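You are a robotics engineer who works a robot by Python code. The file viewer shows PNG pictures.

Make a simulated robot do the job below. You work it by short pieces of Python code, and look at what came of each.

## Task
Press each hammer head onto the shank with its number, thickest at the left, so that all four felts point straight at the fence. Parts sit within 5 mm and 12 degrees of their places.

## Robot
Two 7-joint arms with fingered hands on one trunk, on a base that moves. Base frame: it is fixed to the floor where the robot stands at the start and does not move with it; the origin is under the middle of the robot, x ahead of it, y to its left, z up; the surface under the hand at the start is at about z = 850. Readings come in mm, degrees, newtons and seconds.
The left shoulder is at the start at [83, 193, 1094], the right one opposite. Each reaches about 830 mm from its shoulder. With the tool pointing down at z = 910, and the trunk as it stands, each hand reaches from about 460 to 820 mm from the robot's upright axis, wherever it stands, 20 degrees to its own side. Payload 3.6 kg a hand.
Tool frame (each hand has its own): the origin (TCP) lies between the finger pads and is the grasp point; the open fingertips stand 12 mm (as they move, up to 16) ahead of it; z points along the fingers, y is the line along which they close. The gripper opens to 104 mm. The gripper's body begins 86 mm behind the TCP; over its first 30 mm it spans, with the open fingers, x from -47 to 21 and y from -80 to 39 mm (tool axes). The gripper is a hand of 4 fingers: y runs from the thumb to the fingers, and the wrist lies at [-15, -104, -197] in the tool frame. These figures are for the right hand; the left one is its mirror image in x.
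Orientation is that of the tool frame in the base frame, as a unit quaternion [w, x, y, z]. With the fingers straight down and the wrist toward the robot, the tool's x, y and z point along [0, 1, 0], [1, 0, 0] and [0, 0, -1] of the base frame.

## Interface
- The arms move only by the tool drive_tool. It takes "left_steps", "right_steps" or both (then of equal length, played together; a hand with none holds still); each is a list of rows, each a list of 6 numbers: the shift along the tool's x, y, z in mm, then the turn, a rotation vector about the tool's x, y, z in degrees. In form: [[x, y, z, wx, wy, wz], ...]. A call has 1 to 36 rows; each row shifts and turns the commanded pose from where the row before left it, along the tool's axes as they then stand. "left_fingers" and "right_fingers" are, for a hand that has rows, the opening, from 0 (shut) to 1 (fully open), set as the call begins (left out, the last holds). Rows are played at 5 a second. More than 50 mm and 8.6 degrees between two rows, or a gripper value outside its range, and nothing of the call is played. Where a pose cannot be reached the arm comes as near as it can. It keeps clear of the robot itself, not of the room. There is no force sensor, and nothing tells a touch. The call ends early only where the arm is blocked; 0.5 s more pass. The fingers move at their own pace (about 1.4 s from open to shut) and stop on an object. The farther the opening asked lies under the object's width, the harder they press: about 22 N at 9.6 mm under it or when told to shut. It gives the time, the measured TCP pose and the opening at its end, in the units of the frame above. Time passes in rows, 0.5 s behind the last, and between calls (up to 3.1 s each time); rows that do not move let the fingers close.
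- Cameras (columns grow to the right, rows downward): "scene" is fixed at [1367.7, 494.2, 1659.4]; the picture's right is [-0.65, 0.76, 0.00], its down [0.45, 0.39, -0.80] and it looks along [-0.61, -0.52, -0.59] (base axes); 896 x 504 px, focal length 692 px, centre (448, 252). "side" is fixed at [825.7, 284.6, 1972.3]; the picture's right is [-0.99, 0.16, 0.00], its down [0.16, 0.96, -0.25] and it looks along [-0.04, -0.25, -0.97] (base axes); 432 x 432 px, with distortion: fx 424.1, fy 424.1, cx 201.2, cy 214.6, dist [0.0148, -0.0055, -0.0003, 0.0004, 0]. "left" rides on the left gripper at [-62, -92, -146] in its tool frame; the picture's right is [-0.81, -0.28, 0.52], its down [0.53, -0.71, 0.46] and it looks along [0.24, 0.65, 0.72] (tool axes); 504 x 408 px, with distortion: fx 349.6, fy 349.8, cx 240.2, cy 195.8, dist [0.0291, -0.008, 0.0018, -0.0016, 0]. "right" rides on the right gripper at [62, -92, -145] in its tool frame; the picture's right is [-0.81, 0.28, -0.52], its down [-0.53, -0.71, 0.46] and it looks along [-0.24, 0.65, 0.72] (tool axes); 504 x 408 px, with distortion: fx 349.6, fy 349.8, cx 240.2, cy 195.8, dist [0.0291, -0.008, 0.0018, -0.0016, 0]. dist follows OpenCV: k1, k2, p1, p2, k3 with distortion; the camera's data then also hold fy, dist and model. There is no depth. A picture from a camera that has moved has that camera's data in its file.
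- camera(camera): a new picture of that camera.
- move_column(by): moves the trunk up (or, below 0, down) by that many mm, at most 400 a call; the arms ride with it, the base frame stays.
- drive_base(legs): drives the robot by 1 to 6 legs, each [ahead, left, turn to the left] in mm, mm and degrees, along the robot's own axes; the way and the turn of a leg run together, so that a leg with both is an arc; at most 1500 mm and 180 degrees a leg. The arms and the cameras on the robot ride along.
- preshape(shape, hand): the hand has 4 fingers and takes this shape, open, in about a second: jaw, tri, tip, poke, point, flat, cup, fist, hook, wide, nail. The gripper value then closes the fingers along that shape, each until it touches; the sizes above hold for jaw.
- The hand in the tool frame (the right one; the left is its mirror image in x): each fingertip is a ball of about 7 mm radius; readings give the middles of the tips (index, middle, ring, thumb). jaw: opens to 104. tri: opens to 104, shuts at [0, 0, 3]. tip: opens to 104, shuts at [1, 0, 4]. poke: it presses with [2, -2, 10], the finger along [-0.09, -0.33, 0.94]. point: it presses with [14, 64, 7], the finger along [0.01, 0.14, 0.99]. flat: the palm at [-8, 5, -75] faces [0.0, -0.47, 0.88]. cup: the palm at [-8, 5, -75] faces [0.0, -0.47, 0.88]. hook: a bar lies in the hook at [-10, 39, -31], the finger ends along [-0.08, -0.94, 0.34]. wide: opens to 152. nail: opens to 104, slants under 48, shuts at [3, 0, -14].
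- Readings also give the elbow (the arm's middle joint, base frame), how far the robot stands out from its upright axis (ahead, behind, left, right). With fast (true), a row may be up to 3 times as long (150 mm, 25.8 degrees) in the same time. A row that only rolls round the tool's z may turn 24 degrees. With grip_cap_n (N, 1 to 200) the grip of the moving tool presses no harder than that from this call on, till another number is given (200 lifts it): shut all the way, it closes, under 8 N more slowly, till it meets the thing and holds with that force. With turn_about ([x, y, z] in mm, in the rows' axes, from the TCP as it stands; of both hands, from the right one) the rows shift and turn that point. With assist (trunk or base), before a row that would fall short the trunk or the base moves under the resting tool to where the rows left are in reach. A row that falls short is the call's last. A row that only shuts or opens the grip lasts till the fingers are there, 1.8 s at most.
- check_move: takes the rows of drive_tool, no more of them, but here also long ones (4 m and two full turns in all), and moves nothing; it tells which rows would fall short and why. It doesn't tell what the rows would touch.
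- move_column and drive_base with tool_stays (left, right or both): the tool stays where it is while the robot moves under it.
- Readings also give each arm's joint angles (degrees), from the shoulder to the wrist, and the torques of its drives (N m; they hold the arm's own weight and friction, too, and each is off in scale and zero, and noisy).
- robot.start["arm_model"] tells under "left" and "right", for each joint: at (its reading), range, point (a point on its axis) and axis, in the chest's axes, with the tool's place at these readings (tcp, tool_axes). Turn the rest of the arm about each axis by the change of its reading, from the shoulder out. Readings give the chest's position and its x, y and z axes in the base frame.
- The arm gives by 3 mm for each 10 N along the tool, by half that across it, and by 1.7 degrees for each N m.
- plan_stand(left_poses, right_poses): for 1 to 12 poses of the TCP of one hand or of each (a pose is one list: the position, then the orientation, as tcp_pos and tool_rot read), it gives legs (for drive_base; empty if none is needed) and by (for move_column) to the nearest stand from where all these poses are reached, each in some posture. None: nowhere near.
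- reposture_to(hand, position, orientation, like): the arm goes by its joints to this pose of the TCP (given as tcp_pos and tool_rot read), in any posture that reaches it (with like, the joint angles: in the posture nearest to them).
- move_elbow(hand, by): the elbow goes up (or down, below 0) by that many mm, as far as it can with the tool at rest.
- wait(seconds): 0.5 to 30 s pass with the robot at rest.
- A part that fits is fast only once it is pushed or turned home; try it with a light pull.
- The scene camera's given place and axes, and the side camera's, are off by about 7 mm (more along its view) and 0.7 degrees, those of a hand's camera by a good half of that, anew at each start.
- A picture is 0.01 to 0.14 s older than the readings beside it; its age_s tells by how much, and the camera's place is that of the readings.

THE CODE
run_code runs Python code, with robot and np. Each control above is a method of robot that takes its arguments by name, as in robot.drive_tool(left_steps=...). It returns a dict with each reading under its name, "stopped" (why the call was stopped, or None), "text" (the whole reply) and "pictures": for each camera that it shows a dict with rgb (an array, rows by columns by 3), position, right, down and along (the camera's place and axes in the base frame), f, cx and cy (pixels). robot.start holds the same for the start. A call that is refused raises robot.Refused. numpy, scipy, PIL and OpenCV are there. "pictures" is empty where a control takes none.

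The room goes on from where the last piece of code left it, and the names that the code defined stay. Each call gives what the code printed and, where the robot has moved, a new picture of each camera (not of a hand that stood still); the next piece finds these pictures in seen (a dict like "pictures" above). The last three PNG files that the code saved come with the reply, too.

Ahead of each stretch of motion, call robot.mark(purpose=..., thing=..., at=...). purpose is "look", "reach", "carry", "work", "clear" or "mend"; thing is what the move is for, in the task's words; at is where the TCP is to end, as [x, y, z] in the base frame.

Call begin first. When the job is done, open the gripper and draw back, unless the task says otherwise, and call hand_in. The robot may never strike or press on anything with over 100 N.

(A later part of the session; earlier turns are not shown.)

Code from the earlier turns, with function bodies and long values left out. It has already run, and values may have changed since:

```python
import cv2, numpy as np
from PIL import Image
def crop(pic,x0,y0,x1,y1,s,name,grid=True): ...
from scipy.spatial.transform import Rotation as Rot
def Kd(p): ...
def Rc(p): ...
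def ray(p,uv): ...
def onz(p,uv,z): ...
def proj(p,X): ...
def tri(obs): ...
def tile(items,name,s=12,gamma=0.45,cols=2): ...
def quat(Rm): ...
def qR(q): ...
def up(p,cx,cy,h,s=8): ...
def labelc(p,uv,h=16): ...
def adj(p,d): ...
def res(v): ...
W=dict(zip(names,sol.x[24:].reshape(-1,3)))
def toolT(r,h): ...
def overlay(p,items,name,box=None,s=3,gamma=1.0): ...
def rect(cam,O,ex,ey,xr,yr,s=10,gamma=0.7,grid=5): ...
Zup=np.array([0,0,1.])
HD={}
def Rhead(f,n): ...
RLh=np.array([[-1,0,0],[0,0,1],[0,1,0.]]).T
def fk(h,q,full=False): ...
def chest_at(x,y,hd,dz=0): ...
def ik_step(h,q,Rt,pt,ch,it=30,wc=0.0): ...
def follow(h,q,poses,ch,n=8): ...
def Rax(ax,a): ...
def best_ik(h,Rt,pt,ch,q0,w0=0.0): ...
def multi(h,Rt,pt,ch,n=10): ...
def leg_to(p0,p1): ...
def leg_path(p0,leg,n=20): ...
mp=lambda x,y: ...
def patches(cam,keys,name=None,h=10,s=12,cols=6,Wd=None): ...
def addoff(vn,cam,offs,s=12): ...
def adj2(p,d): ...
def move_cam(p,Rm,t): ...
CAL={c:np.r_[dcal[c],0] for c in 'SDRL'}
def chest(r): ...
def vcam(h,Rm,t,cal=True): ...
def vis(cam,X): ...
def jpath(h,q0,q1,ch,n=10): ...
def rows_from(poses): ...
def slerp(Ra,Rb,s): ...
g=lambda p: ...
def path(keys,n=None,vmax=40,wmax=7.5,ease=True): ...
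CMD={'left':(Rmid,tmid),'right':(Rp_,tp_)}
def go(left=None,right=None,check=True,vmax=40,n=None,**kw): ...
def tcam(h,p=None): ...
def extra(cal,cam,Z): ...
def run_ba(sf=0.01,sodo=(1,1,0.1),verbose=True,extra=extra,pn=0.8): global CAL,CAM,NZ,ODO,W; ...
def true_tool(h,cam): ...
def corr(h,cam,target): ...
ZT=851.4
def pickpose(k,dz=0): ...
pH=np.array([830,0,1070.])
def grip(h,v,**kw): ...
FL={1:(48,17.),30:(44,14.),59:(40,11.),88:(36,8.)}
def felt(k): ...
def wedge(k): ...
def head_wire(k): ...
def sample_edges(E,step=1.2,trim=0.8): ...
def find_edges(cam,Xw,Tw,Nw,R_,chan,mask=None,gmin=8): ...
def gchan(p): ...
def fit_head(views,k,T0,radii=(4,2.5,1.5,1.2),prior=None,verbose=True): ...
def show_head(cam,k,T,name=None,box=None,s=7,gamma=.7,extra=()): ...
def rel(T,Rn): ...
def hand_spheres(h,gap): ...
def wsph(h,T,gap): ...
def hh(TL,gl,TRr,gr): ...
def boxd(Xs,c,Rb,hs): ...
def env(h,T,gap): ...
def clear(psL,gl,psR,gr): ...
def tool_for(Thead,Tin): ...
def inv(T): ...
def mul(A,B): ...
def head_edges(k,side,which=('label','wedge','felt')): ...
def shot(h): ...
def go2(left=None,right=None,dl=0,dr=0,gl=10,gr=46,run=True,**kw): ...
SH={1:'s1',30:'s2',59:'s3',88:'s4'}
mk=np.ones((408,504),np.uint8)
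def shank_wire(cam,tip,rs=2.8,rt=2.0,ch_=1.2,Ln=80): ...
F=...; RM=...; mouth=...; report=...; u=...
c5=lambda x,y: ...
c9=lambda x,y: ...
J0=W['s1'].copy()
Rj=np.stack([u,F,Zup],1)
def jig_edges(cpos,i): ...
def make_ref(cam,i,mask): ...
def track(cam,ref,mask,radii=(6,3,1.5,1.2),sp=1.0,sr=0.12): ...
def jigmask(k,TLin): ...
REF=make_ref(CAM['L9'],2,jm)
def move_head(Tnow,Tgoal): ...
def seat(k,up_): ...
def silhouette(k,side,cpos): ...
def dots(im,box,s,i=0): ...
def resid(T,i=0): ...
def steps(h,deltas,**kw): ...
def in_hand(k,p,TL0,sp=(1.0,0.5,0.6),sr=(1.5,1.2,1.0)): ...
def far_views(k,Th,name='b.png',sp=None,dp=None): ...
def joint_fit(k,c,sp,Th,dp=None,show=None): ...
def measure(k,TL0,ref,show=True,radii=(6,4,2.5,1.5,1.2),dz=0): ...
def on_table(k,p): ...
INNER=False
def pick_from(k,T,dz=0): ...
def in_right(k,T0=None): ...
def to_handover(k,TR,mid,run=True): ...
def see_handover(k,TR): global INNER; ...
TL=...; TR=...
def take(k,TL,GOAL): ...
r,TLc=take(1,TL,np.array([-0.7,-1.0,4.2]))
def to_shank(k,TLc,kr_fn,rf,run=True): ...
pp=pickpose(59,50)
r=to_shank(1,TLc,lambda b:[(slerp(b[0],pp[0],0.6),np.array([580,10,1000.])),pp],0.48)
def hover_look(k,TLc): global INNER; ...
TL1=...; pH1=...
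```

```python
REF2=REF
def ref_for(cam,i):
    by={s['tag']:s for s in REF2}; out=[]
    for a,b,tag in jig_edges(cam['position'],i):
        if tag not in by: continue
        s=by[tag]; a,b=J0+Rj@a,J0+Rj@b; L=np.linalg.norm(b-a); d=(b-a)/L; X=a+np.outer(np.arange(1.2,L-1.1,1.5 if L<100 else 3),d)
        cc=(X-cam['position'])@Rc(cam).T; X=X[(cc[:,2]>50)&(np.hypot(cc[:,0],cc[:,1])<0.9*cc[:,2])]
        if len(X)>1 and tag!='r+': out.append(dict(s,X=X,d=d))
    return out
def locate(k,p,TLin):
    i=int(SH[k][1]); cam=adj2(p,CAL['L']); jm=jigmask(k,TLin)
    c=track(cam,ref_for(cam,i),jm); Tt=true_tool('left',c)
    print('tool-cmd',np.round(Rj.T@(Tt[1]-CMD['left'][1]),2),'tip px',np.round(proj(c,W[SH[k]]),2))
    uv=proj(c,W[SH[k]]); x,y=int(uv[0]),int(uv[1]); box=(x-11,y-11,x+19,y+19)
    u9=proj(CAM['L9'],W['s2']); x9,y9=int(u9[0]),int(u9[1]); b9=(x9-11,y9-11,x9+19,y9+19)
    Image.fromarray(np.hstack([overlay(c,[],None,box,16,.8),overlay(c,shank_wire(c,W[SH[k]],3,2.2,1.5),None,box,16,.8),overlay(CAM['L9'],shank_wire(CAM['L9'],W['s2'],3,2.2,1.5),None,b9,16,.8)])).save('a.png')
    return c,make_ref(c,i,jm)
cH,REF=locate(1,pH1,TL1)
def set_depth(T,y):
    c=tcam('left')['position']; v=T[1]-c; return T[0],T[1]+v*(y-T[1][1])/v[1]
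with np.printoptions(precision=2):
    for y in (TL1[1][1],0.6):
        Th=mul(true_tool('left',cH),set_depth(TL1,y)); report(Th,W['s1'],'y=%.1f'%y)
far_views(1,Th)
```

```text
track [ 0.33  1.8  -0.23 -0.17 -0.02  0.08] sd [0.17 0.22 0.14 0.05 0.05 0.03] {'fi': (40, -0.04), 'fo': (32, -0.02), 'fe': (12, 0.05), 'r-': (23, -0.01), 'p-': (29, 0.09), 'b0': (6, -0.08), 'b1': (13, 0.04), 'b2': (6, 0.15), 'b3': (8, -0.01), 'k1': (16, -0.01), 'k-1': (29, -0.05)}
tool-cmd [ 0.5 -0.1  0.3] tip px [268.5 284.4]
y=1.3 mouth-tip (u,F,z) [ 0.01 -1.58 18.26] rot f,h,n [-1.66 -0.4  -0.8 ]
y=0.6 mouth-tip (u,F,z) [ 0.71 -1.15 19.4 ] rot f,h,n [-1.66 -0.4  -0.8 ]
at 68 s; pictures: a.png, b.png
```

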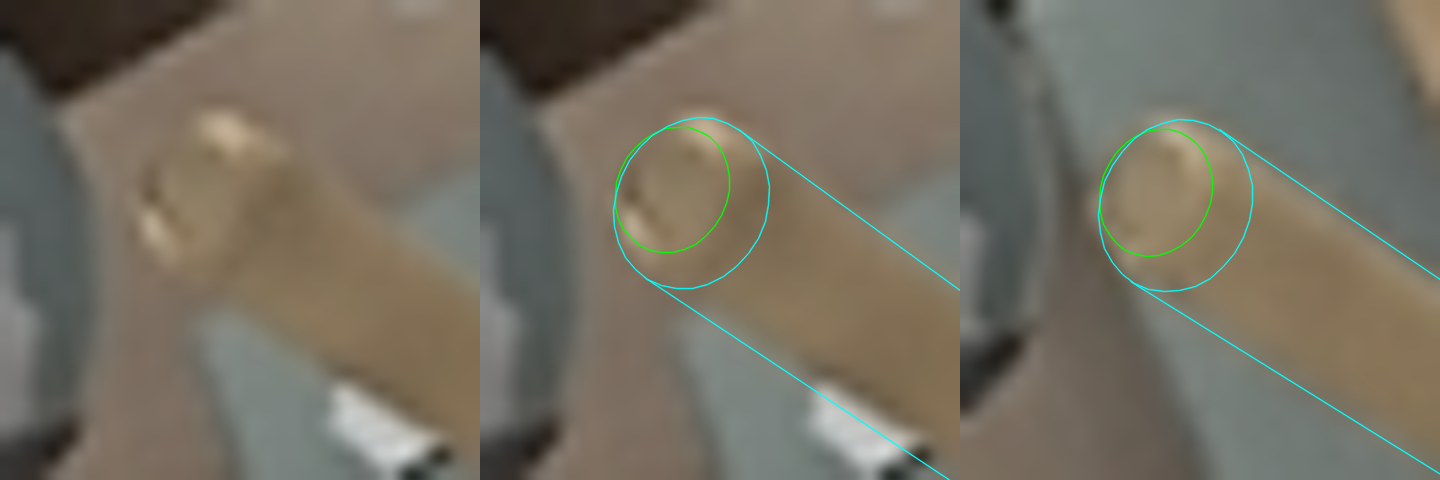

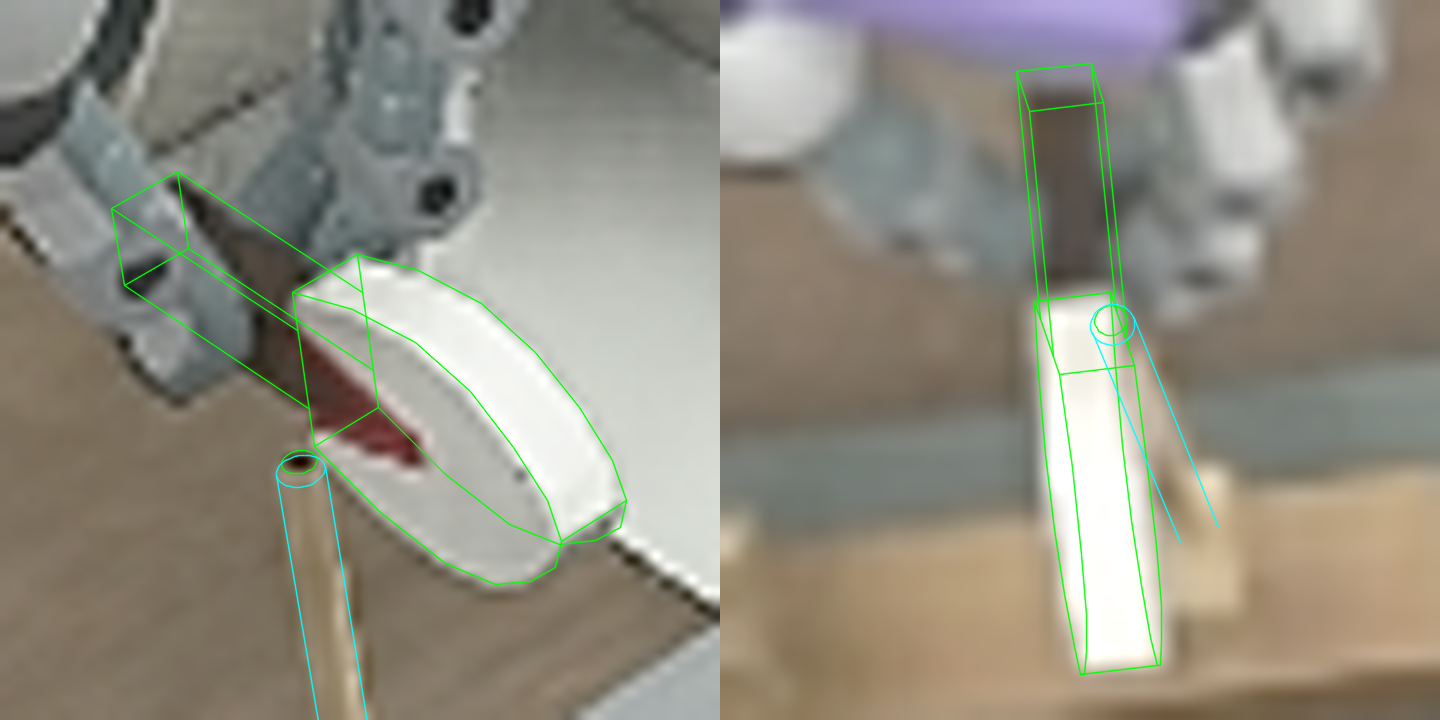

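```python
def measure2(k,TL0,ref,y,**kw):
    c,Tn,Th=measure(k,TL0,ref,**kw)
    if y is not None:
        Tn=set_depth(Tn,y); Th=mul(true_tool('left',c),Tn)
        with np.printoptions(precision=2): report(Th,W[SH[k]],'with y=%.1f'%y)
    return c,Tn,Th
TLin=set_depth(TL1,0.7); Th=mul(true_tool('left',cH),TLin); e=mouth(Th)-W['s1']-[0,0,2.5]
r=go(left=[(CMD['left'][0],CMD['left'][1]-e)],n=4)
c,TLin,Th=measure2(1,TLin,REF,0.7,radii=(3,1.5,1.2))
```

```text
rows 4 stopped None t 69.4 []
left tcp [ 924.7 -155.9 1006. ] cmd [ 925.1 -154.5 1005.5] rot err [-0.1 -0.1  0.2] gap 5.2 q [110.  42. -78.  63. 114. -76. -57.]
   tips [[-8.7, 10.9, 4.1], [10.0, 10.5, 2.9], [25.3, -4.1, -66.5], [-0.3, -8.9, 2.8]]
track [ 0.8  -0.51 -0.56 -0.16  0.04  0.06] sd [0.16 0.26 0.16 0.06 0.05 0.04] {'fi': (40, 0.01), 'fo': (31, 0.02), 'fe': (12, 0.04), 'r-': (18, -0.1), 'p-': (26, 0.12), 'b0': (6, -0.02), 'b1': (13, 0.05), 'b2': (6, 0.16), 'b3': (8, -0.09), 'k1': (22, -0.03), 'k-1': (16, -0.01)}
in left pos [-0.02, 1.01, 5.09] rot [-2.38, -2.56, 2.27] {'inner': (37, 0.01, 0.27), 'mold': (13, -0.2, 0.51), 'felt': (41, -0.2, 0.26), 'far': (38, 0.01, 0.13), 'base': (8, -0.37, 0.08), 'wedge': (43, -0.5, 0.39)}
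tool-cmd (u,F,z) [0.1 0.3 0.7] [ 0.1 -0.   0.3]
head mouth-tip (u,F,z) [-0.75 -0.39  2.46] rot f,h,n [-1.42 -1.72  0.37]
with y=0.7 mouth-tip (u,F,z) [-0.42 -0.19  2.98] rot f,h,n [-1.42 -1.72  0.37]
at 69 s; pictures: scene, left, side, a.png, b.png
```

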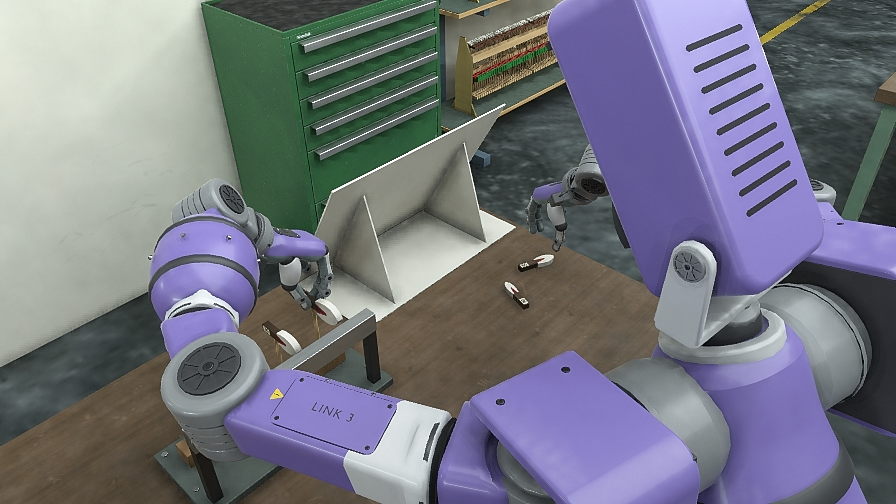

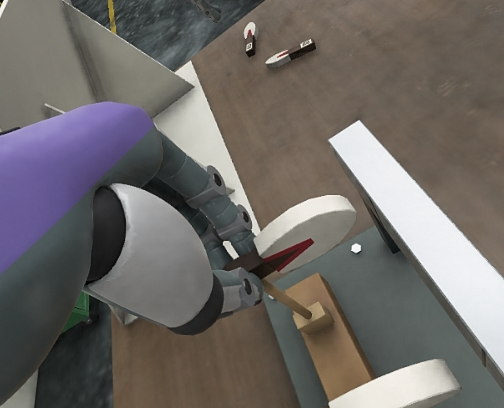

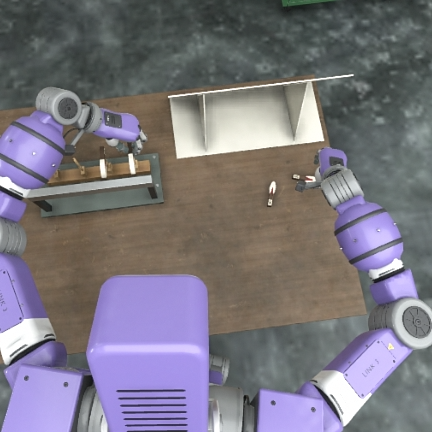

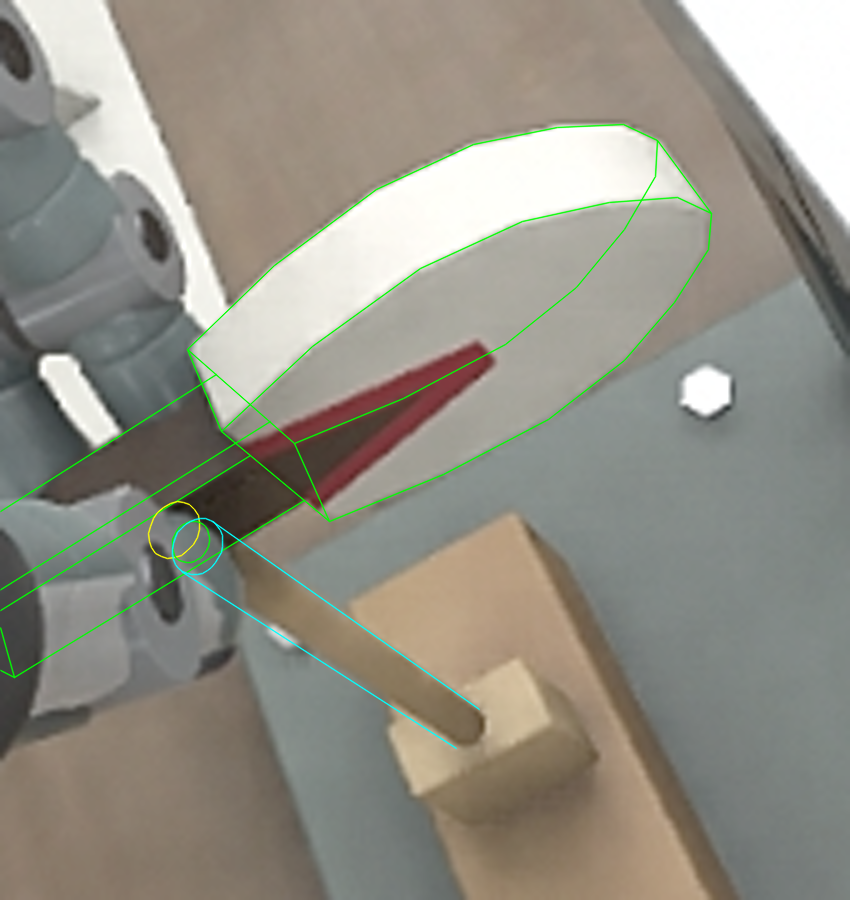

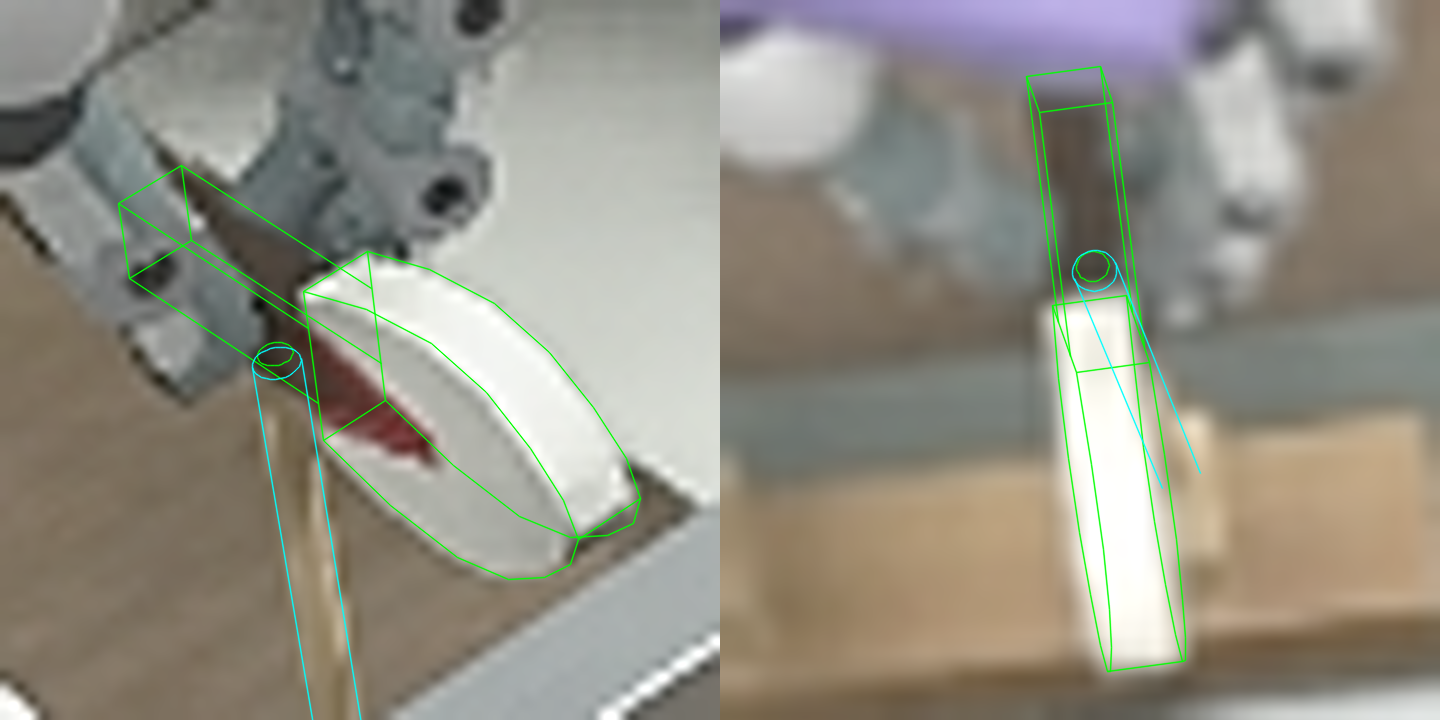

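```python
e=mouth(Th)-W['s1']-Rj@[-0.2,-0.1,0]; e[2]=0
robot.mark(purpose='work',thing='hammer head 1',at=[float(x) for x in CMD['left'][1]-e-[0,0,12]])
r=steps('left',[-e-[0,0,1.2],[0,0,-1.8],[0,0,-2.2],[0,0,-2.8],[0,0,-3.0]])
c,TLin,Th=measure2(1,TLin,REF,None,dz=-0.7)
```

```text
t 70.8 stopped None tcp-cmd [-0.2 -0.   3.5] gap 5.0 tips [[-8.3, 9.4, 4.4], [8.0, 9.8, 2.5], [25.3, -4.1, -66.5], [0.9, -9.2, 3.0]] tq [12.53, 0.42, 4.46, 0.9, -0.08, 0.07, 0.08] []
track [ 0.87  0.15 -0.6  -0.11 -0.07  0.  ] sd [0.17 0.27 0.15 0.07 0.05 0.04] {'fi': (40, -0.04), 'fo': (31, -0.02), 'fe': (12, 0.05), 'r-': (18, -0.11), 'p-': (25, 0.19), 'b0': (6, -0.0), 'b1': (13, 0.04), 'b2': (6, 0.12), 'b3': (8, -0.07), 'k1': (22, 0.02), 'k-1': (12, -0.04)}
in left pos [-0.24, 0.61, 4.16] rot [-3.93, 1.03, -0.5] {'inner': (37, -0.03, 0.23), 'mold': (13, -0.18, 0.26), 'felt': (13, -0.31, 0.3), 'far': (38, 0.03, 0.16), 'base': (8, -0.33, 0.05), 'wedge': (43, -0.44, 0.38)}
tool-cmd (u,F,z) [0.  0.1 4.8] [-0.1  0.2  0.3]
head mouth-tip (u,F,z) [-0.04  0.01 -3.47] rot f,h,n [-2.75  1.87 -2.21]
at 71 s; pictures: scene, left, side, a.png, b.png
```

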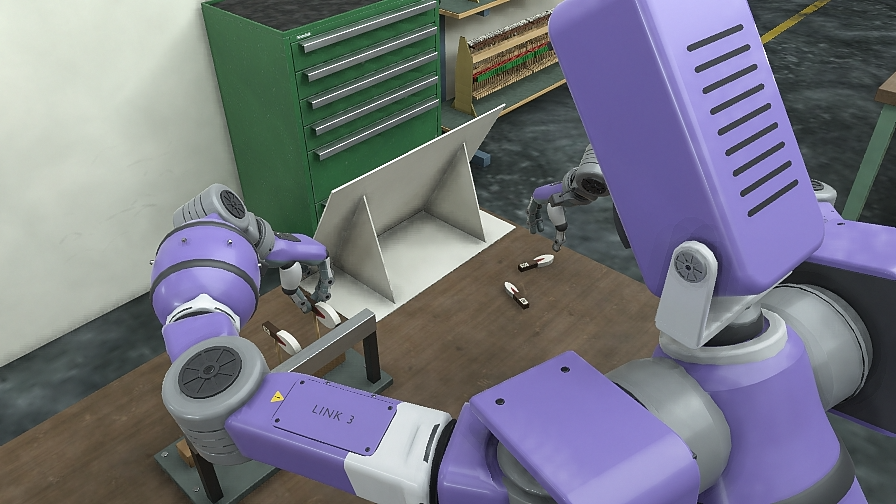

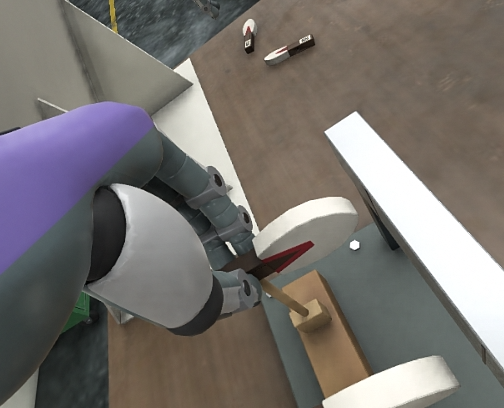

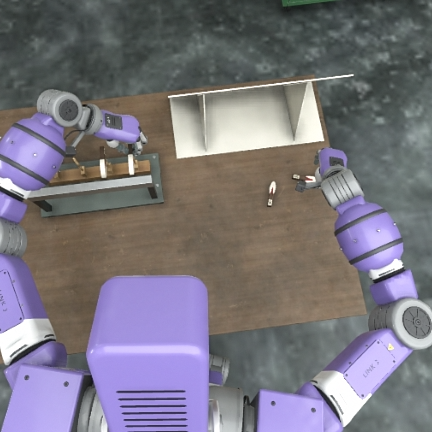

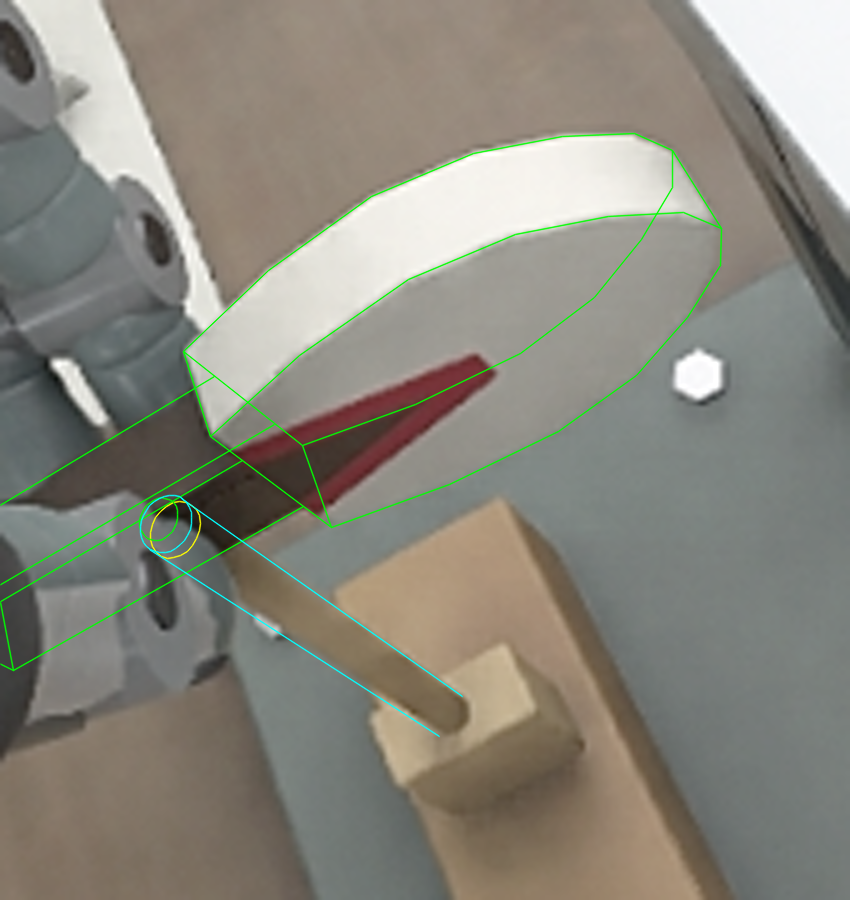

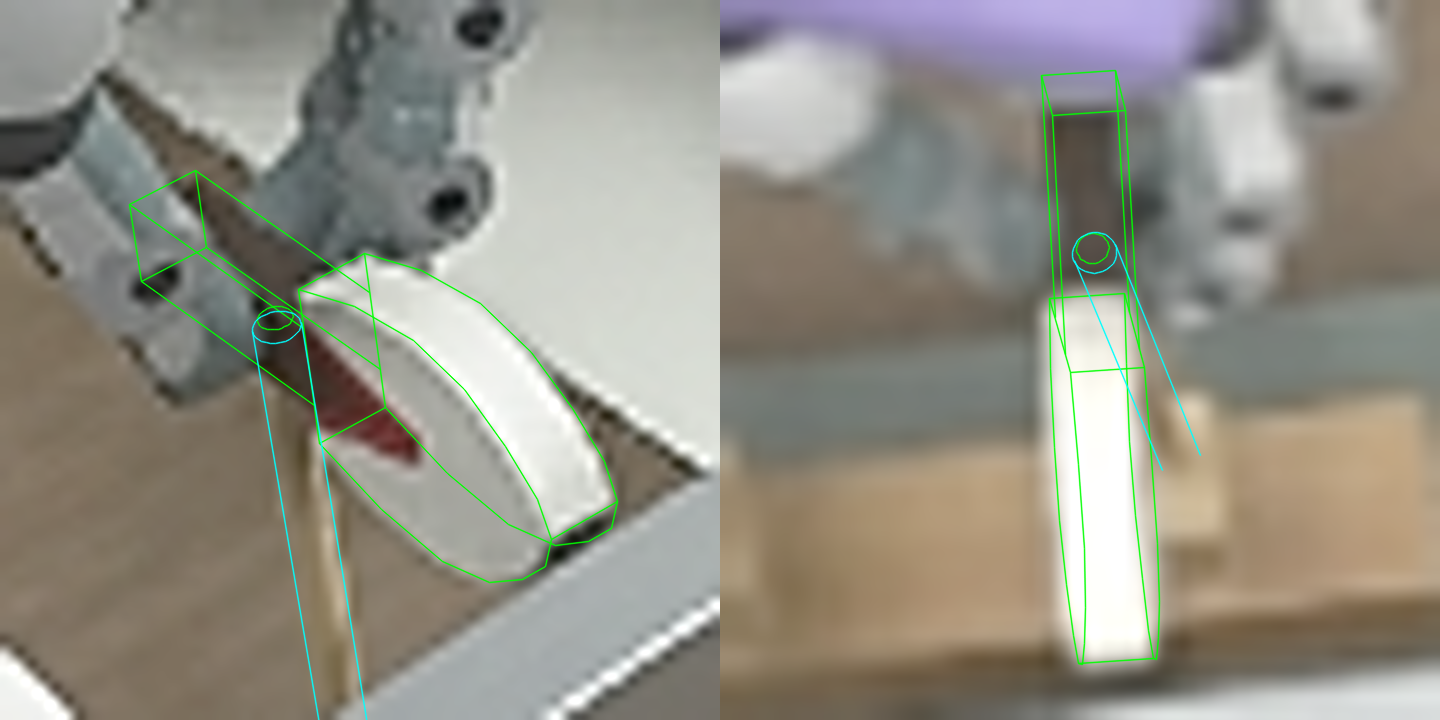

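```python
r=steps('left',[[0,0,-2.6],[0,0,-2.6],[0,0,-2.5],[0,0,-2.3]])
c,TLin,Th=measure2(1,TLin,REF,None,dz=-0.5)
```

```text
t 72.1 stopped None tcp-cmd [-0.4 -0.1  7.1] gap 4.7 tips [[-7.9, 8.8, 2.4], [8.3, 9.1, 2.9], [25.3, -4.1, -66.5], [0.9, -9.7, 3.4]] tq [8.76, -0.24, 1.79, 0.85, -0.5, -0.14, -0.02] []
track [-0.26  0.36 -1.73 -0.14 -0.14  0.05] sd [0.18 0.3  0.17 0.08 0.06 0.04] {'fi': (40, -0.02), 'fo': (31, -0.06), 'fe': (12, 0.05), 'r-': (17, -0.11), 'p-': (25, 0.17), 'b0': (6, -0.05), 'b1': (13, 0.04), 'b2': (6, 0.13), 'b3': (8, -0.12), 'k1': (22, 0.01), 'k-1': (8, -0.1)}
in left pos [-0.68, -0.34, 2.83] rot [-3.33, 1.87, -0.42] {'inner': (37, 0.16, 0.19), 'mold': (14, -0.07, 0.11), 'far': (39, 0.06, 0.2), 'base': (8, -0.04, 0.06), 'wedge': (43, -0.25, 0.3)}
tool-cmd (u,F,z) [-0.6  0.2  8.6] [-0.3  0.3  0.3]
head mouth-tip (u,F,z) [ 0.25  0.39 -8.35] rot f,h,n [-2.06  2.73 -1.93]
at 72 s; pictures: scene, left, side, a.png, b.png
```

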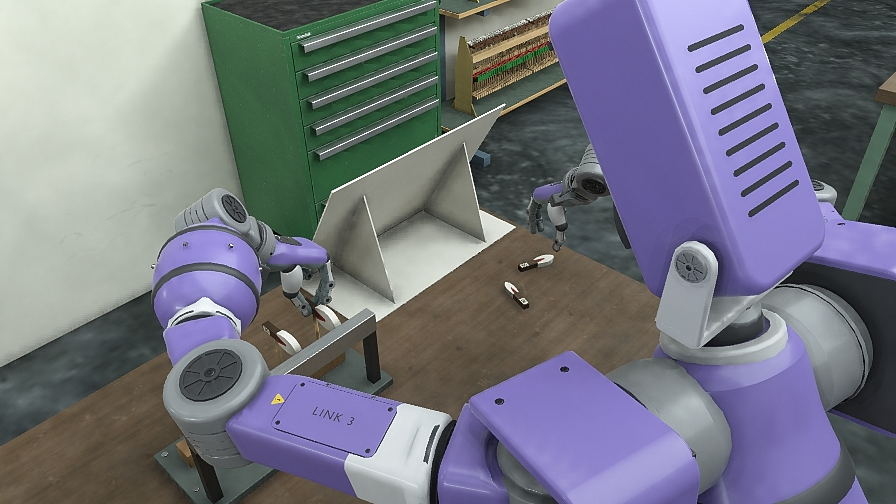

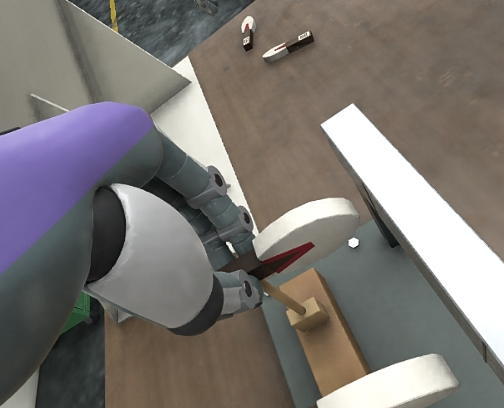

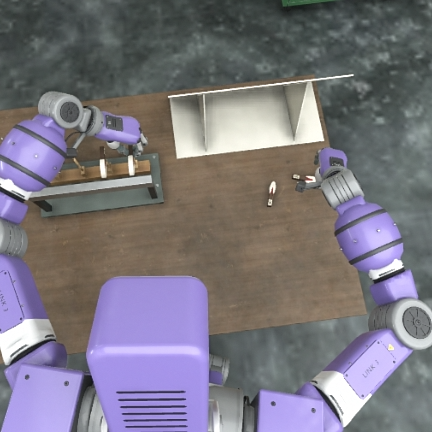

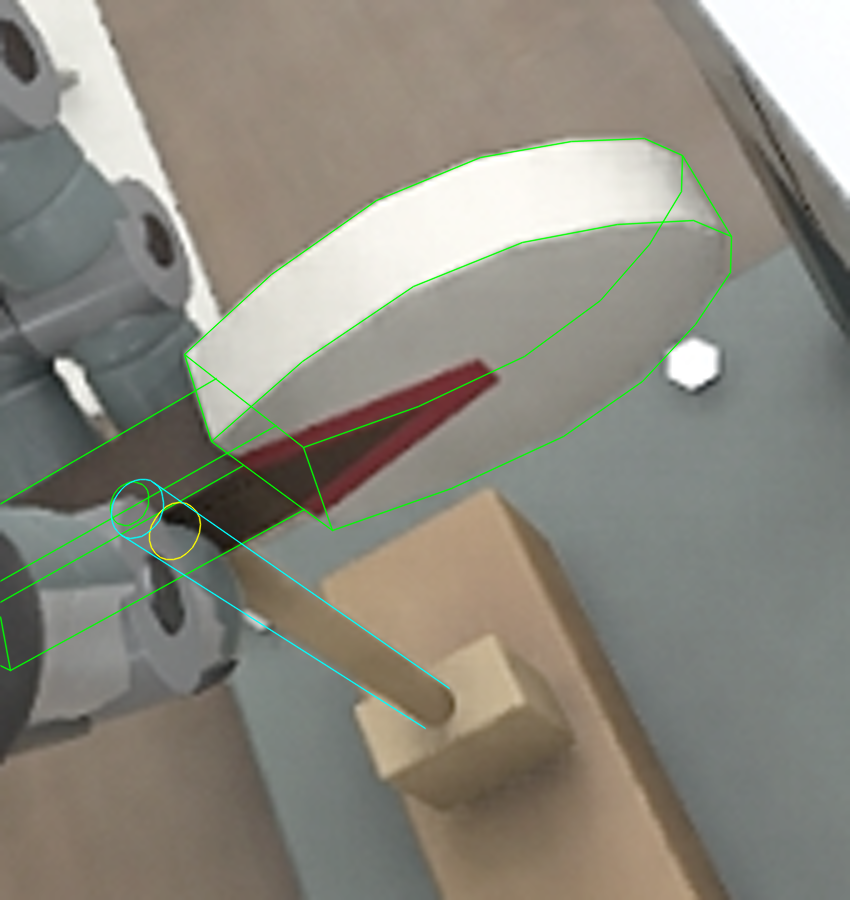

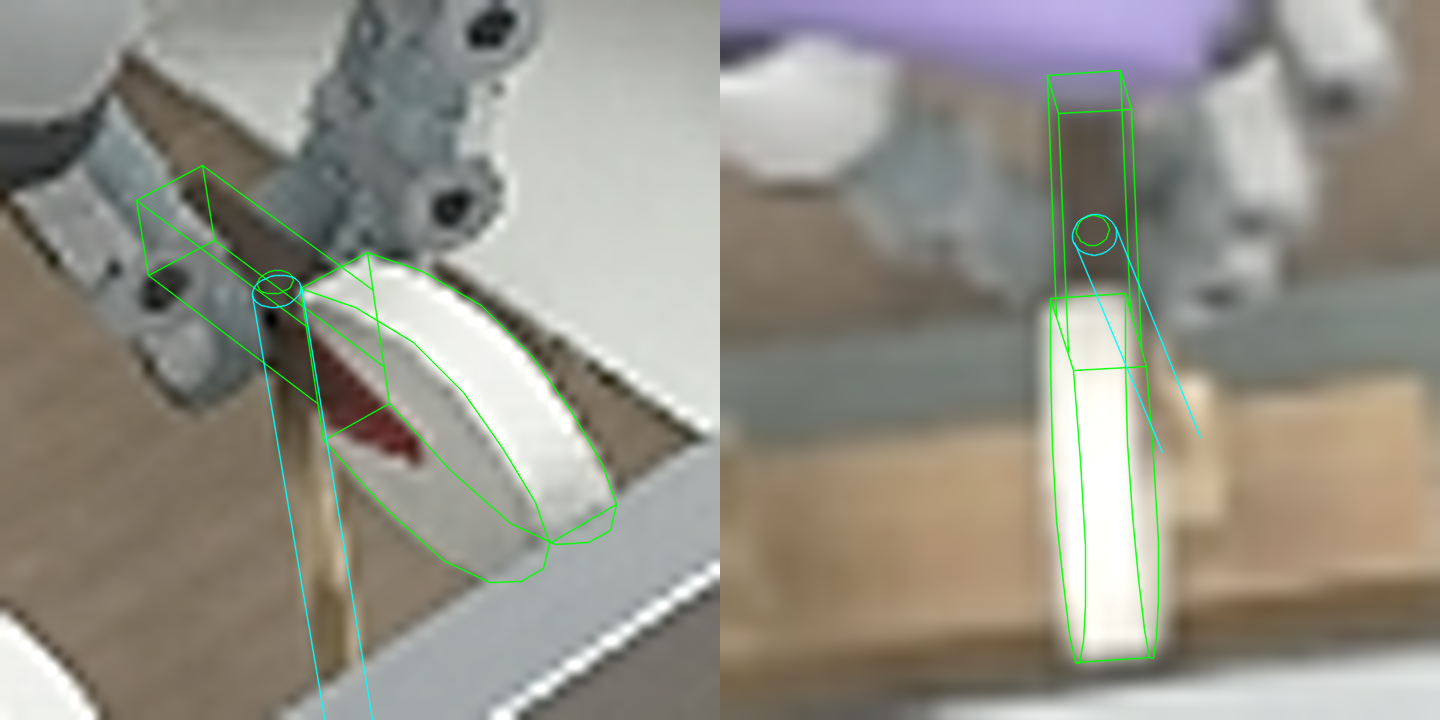

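```python
r=steps('left',[[0,0,4],[0,0,4.0],[0,0,3.0]])
c,TLin,Th=measure2(1,TLin,REF,None,dz=1.5)
INNER=False
pr_=shot('right'); cam,T59=on_table(59,pr_)
a=show_head(cam,59,T59,None,s=5); b=rect(cam,T59[1]+5.1*T59[0][:,2],T59[0][:,0],T59[0][:,1],(-25,60),(-16,16),12)
wd=max(a.shape[1],b.shape[1]); padw=lambda x:cv2.copyMakeBorder(x,0,0,0,wd-x.shape[1],cv2.BORDER_CONSTANT)
Image.fromarray(np.vstack([padw(a),padw(b)])).save('c.png')
```

```text
t 73.5 stopped None tcp-cmd [ 0.  -0.5 -2.1] gap 4.2 tips [[-10.7, 9.8, 4.1], [8.6, 9.9, 3.7], [25.3, -4.1, -66.5], [0.9, -9.7, 3.4]] tq [19.67, 1.37, 8.36, 0.87, 0.93, 0.39, 0.21] []
track [-0.21  0.12  0.1  -0.19 -0.03  0.  ] sd [0.16 0.27 0.15 0.07 0.05 0.04] {'fi': (40, -0.06), 'fo': (30, -0.09), 'fe': (12, 0.06), 'r-': (18, -0.12), 'p-': (25, 0.16), 'b0': (6, -0.02), 'b1': (13, 0.08), 'b2': (4, 0.15), 'b3': (8, -0.02), 'k1': (24, -0.0), 'k-1': (9, -0.03)}
in left pos [-1.36, 0.17, 5.6] rot [-1.45, 2.82, -1.44] {'inner': (37, -0.15, 0.24), 'mold': (11, -0.12, 0.32), 'felt': (4, -0.28, 0.05), 'far': (38, -0.15, 0.26), 'base': (8, -0.25, 0.08), 'wedge': (43, -0.27, 0.39)}
tool-cmd (u,F,z) [-0.1 -0.1  0.1] [ 0.1 -0.   0.2]
head mouth-tip (u,F,z) [ 0.1   1.07 -8.55] rot f,h,n [-0.44  3.72 -3.35]
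fit n [166] med px 0.14 bias [0.34] sd [0.1  0.28 0.57 0.35 0.55 0.26]
head 59 offset [-1.   0.1 -2.8] rot [ 1.2  2.1 -2. ] {'label': (42, -0.54, 0.11), 'mold': (31, -0.3, 0.14), 'felt': (32, -0.27, 0.09), 'far': (27, -0.22, 0.18), 'wedge': (34, -0.37, 0.3)}
at 74 s; pictures: scene, side, a.png, b.png, c.png
```

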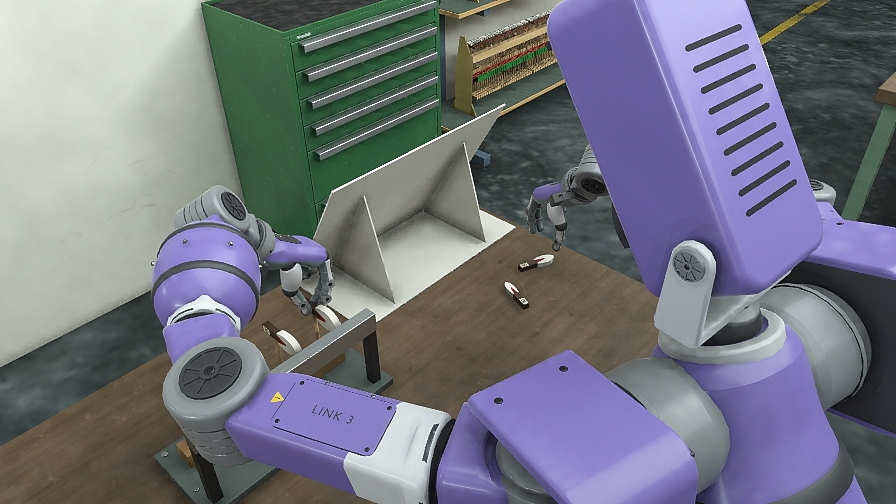

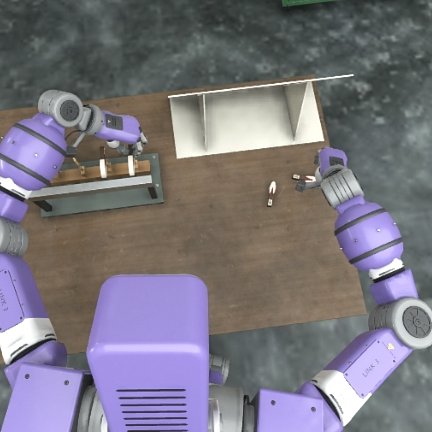

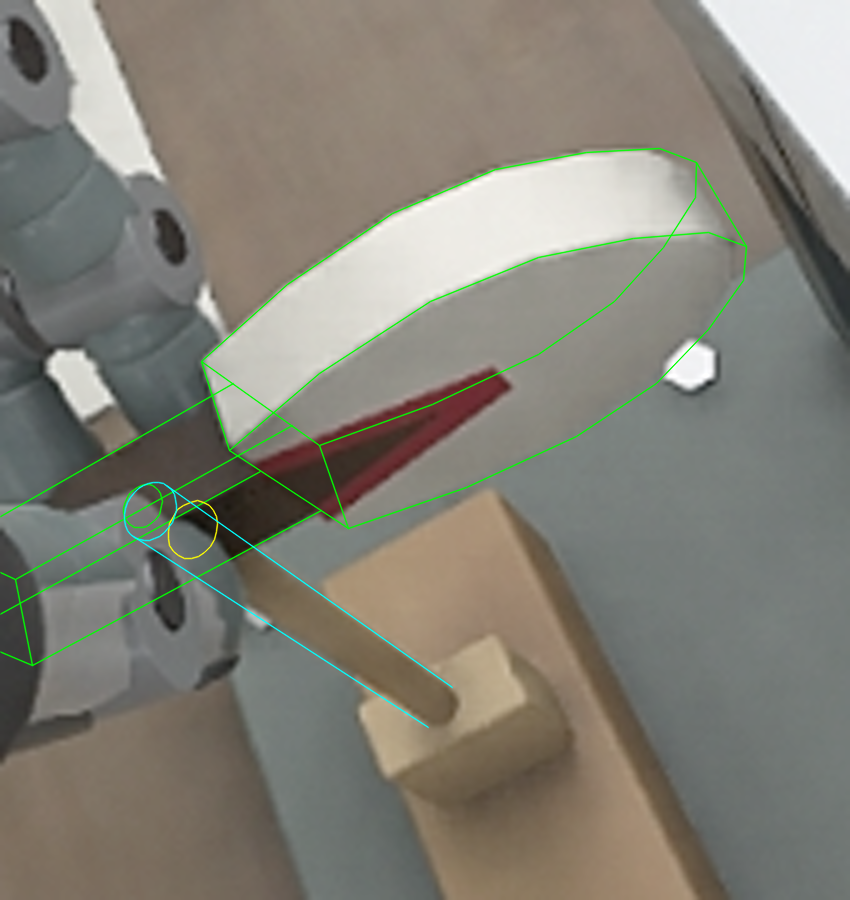

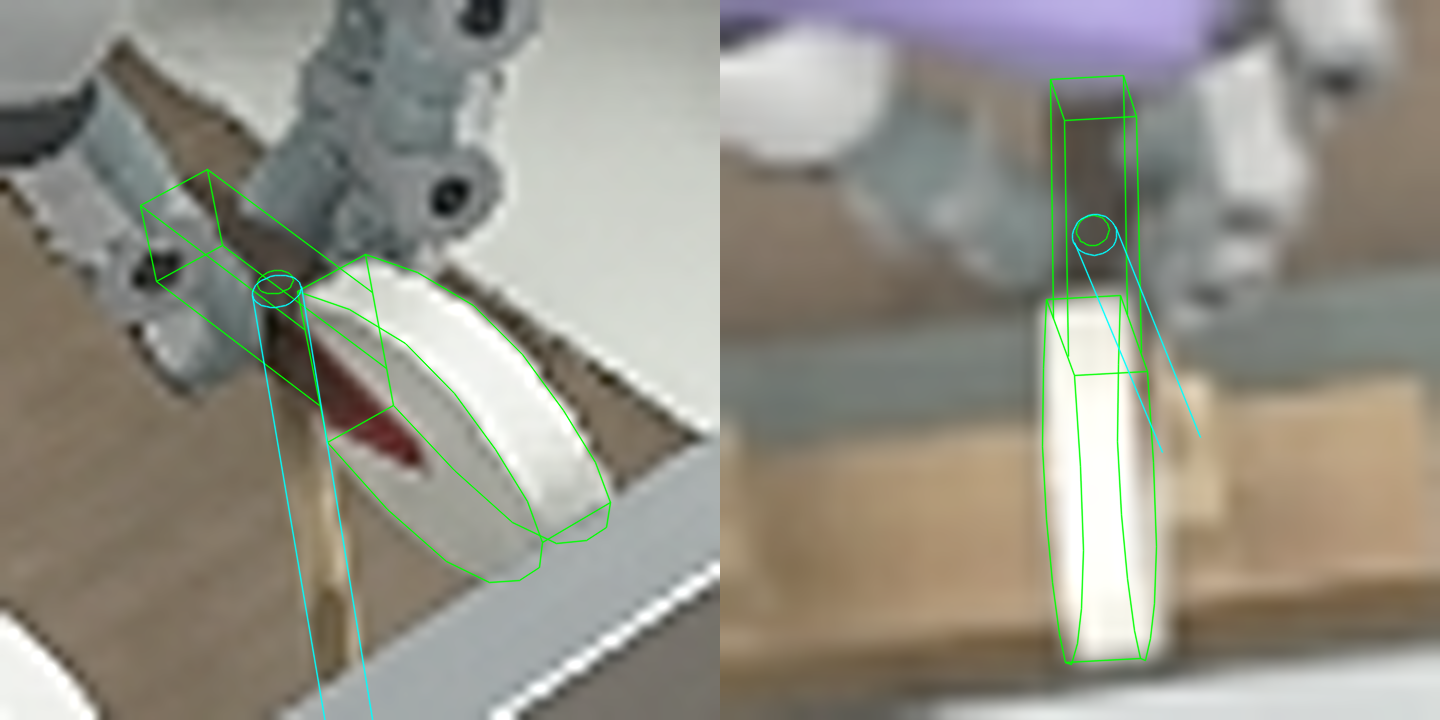

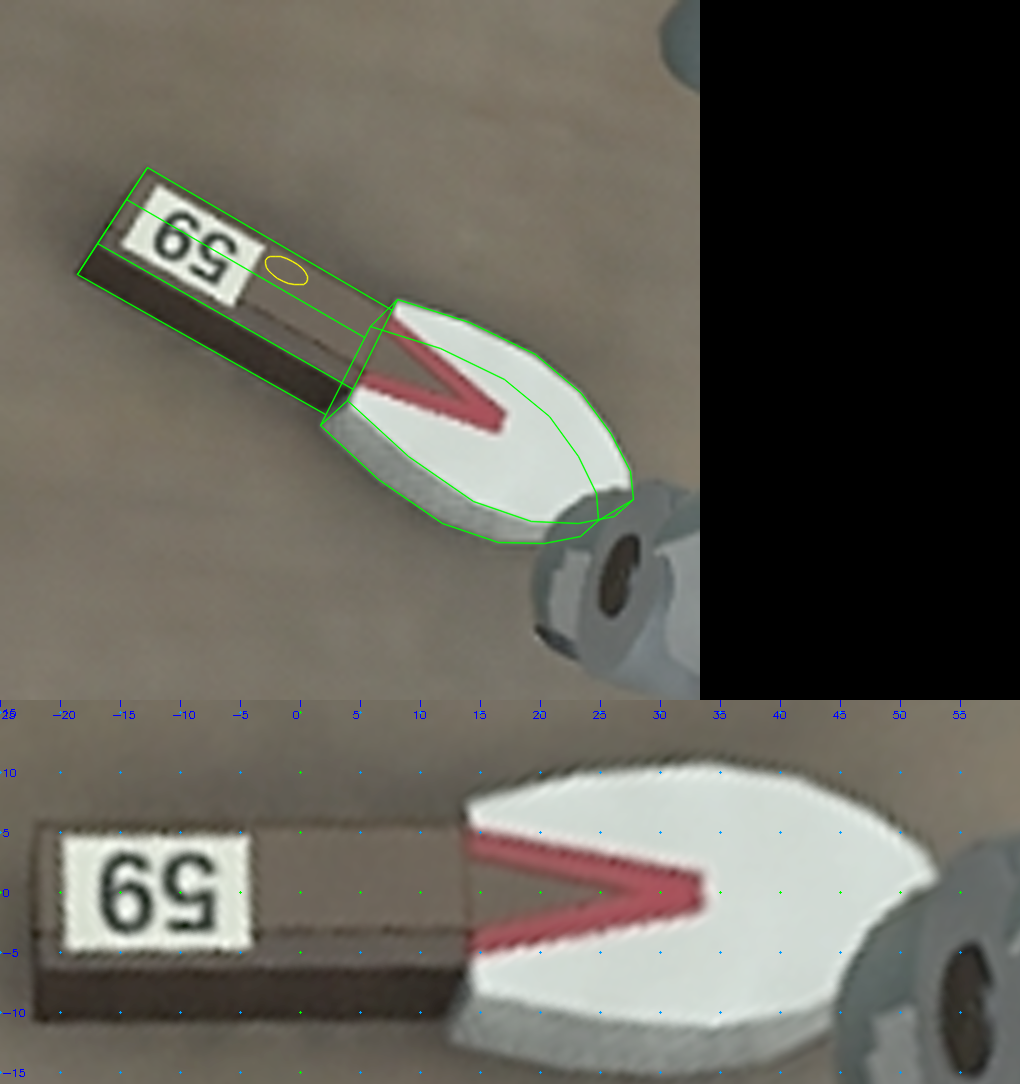

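```python
hard=lambda x:np.tile(np.asarray(x)/10,100)
def on_table(k,p):
    cam=vcam('right',*CMD['right']); cam['rgb']=p['rgb']
    T0=(Rhead(HD[k]['f'],Zup),np.r_[(W['l%d'%k]+12*HD[k]['f'])[:2],ZT+5])
    pr=lambda R2,t2:hard(np.r_[(t2-T0[1])/[4,4,0.2],np.degrees(Rot.from_matrix(R2@T0[0].T).as_rotvec())/[0.05,0.05,4]])
    T=fit_head([(cam,1,('label','wedge','sil','mold'),None)],k,T0,radii=(7,4,2.5,1.5,1.2),prior=pr)
    print('head',k,'offset',np.round(T[1]-T0[1],2),'rot',np.round(np.degrees(Rot.from_matrix(T[0]@T0[0].T).as_rotvec()),2),resid(T))
    return cam,T
cam,T59=on_table(59,pr_)
pk=pick_from(59,T59); print(pk[1])
assert np.linalg.norm(pk[1]-pickpose(59)[1])<3
upL=(CMD['left'][0],CMD['left'][1]+[0,0,45])
robot.mark(purpose='clear',thing='hammer head 1',at=[float(x) for x in upL[1]])
r=go2([upL],[pk],dl=2,dr=1,gl=30,gr=42,left_fingers=0.3,right_fingers=0.38)
robot.mark(purpose='reach',thing='hammer head 59',at=[float(x) for x in pk[1]])
r=grip('right',0.13)
TR=in_right(59)
```

```text
fit n [165] med px 0.16 bias [0.34] sd [0.1  0.09 0.18 0.05 0.05 0.06]
head 59 offset [-0.1  1.1 -0.2] rot [ 0.   0.  -0.9] {'label': (42, -0.74, 0.15), 'mold': (30, -0.24, 0.12), 'felt': (32, -0.33, 0.14), 'far': (27, -0.25, 0.15), 'wedge': (34, -0.27, 0.31)}
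[456.6 -43.7 861.4]
hand-hand [335, 335, 334, 333, 336, 338, 339]
left {'table': 133, 'fence': 54, 'easel': 58, 'shanks': 12}
right {'table': -1, 'fence': 311, 'easel': 58, 'shanks': 379}
rows 6 stopped None t 76.9 []
left tcp [ 925.3 -154.6 1039.9] cmd [ 925.4 -154.5 1040.5] rot err [-0.1 -0.1  0.3] gap 32.5 q [114.  42. -77.  62. 115. -79. -55.]
   tips [[-8.9, 21.9, 4.5], [8.9, 23.2, 4.2], [24.8, -7.2, -54.9], [0.1, -24.2, 2.3]]
right tcp [457.4 -43.6 862.6] cmd [456.6 -43.7 861.4] rot err [ 0.2 -0.1  0.2] gap 39.2 q [ 90.  48. -75.  79.  48. -54.  45.]
   tips [[9.1, 25.9, 3.4], [-7.4, 27.1, 4.2], [-24.7, -7.2, -54.6], [0.2, -28.7, 3.6]]
right grip t 78.0 gap 17.9 tips [[8.2, 14.7, 4.2], [-9.4, 13.4, 2.7], [-25.6, -7.1, -60.0], [-0.2, -14.7, 1.7]] tcp [457.8, -43.5, 862.1] None
fit n [104] med px 0.07 bias [0.63] sd [0.12 0.24 0.37 0.38 0.6  0.41]
in right pos [33.78, 2.09, 8.09] rot [-1.31, 0.52, -0.31]
at 78 s; pictures: scene, right, left, side, c.png
```

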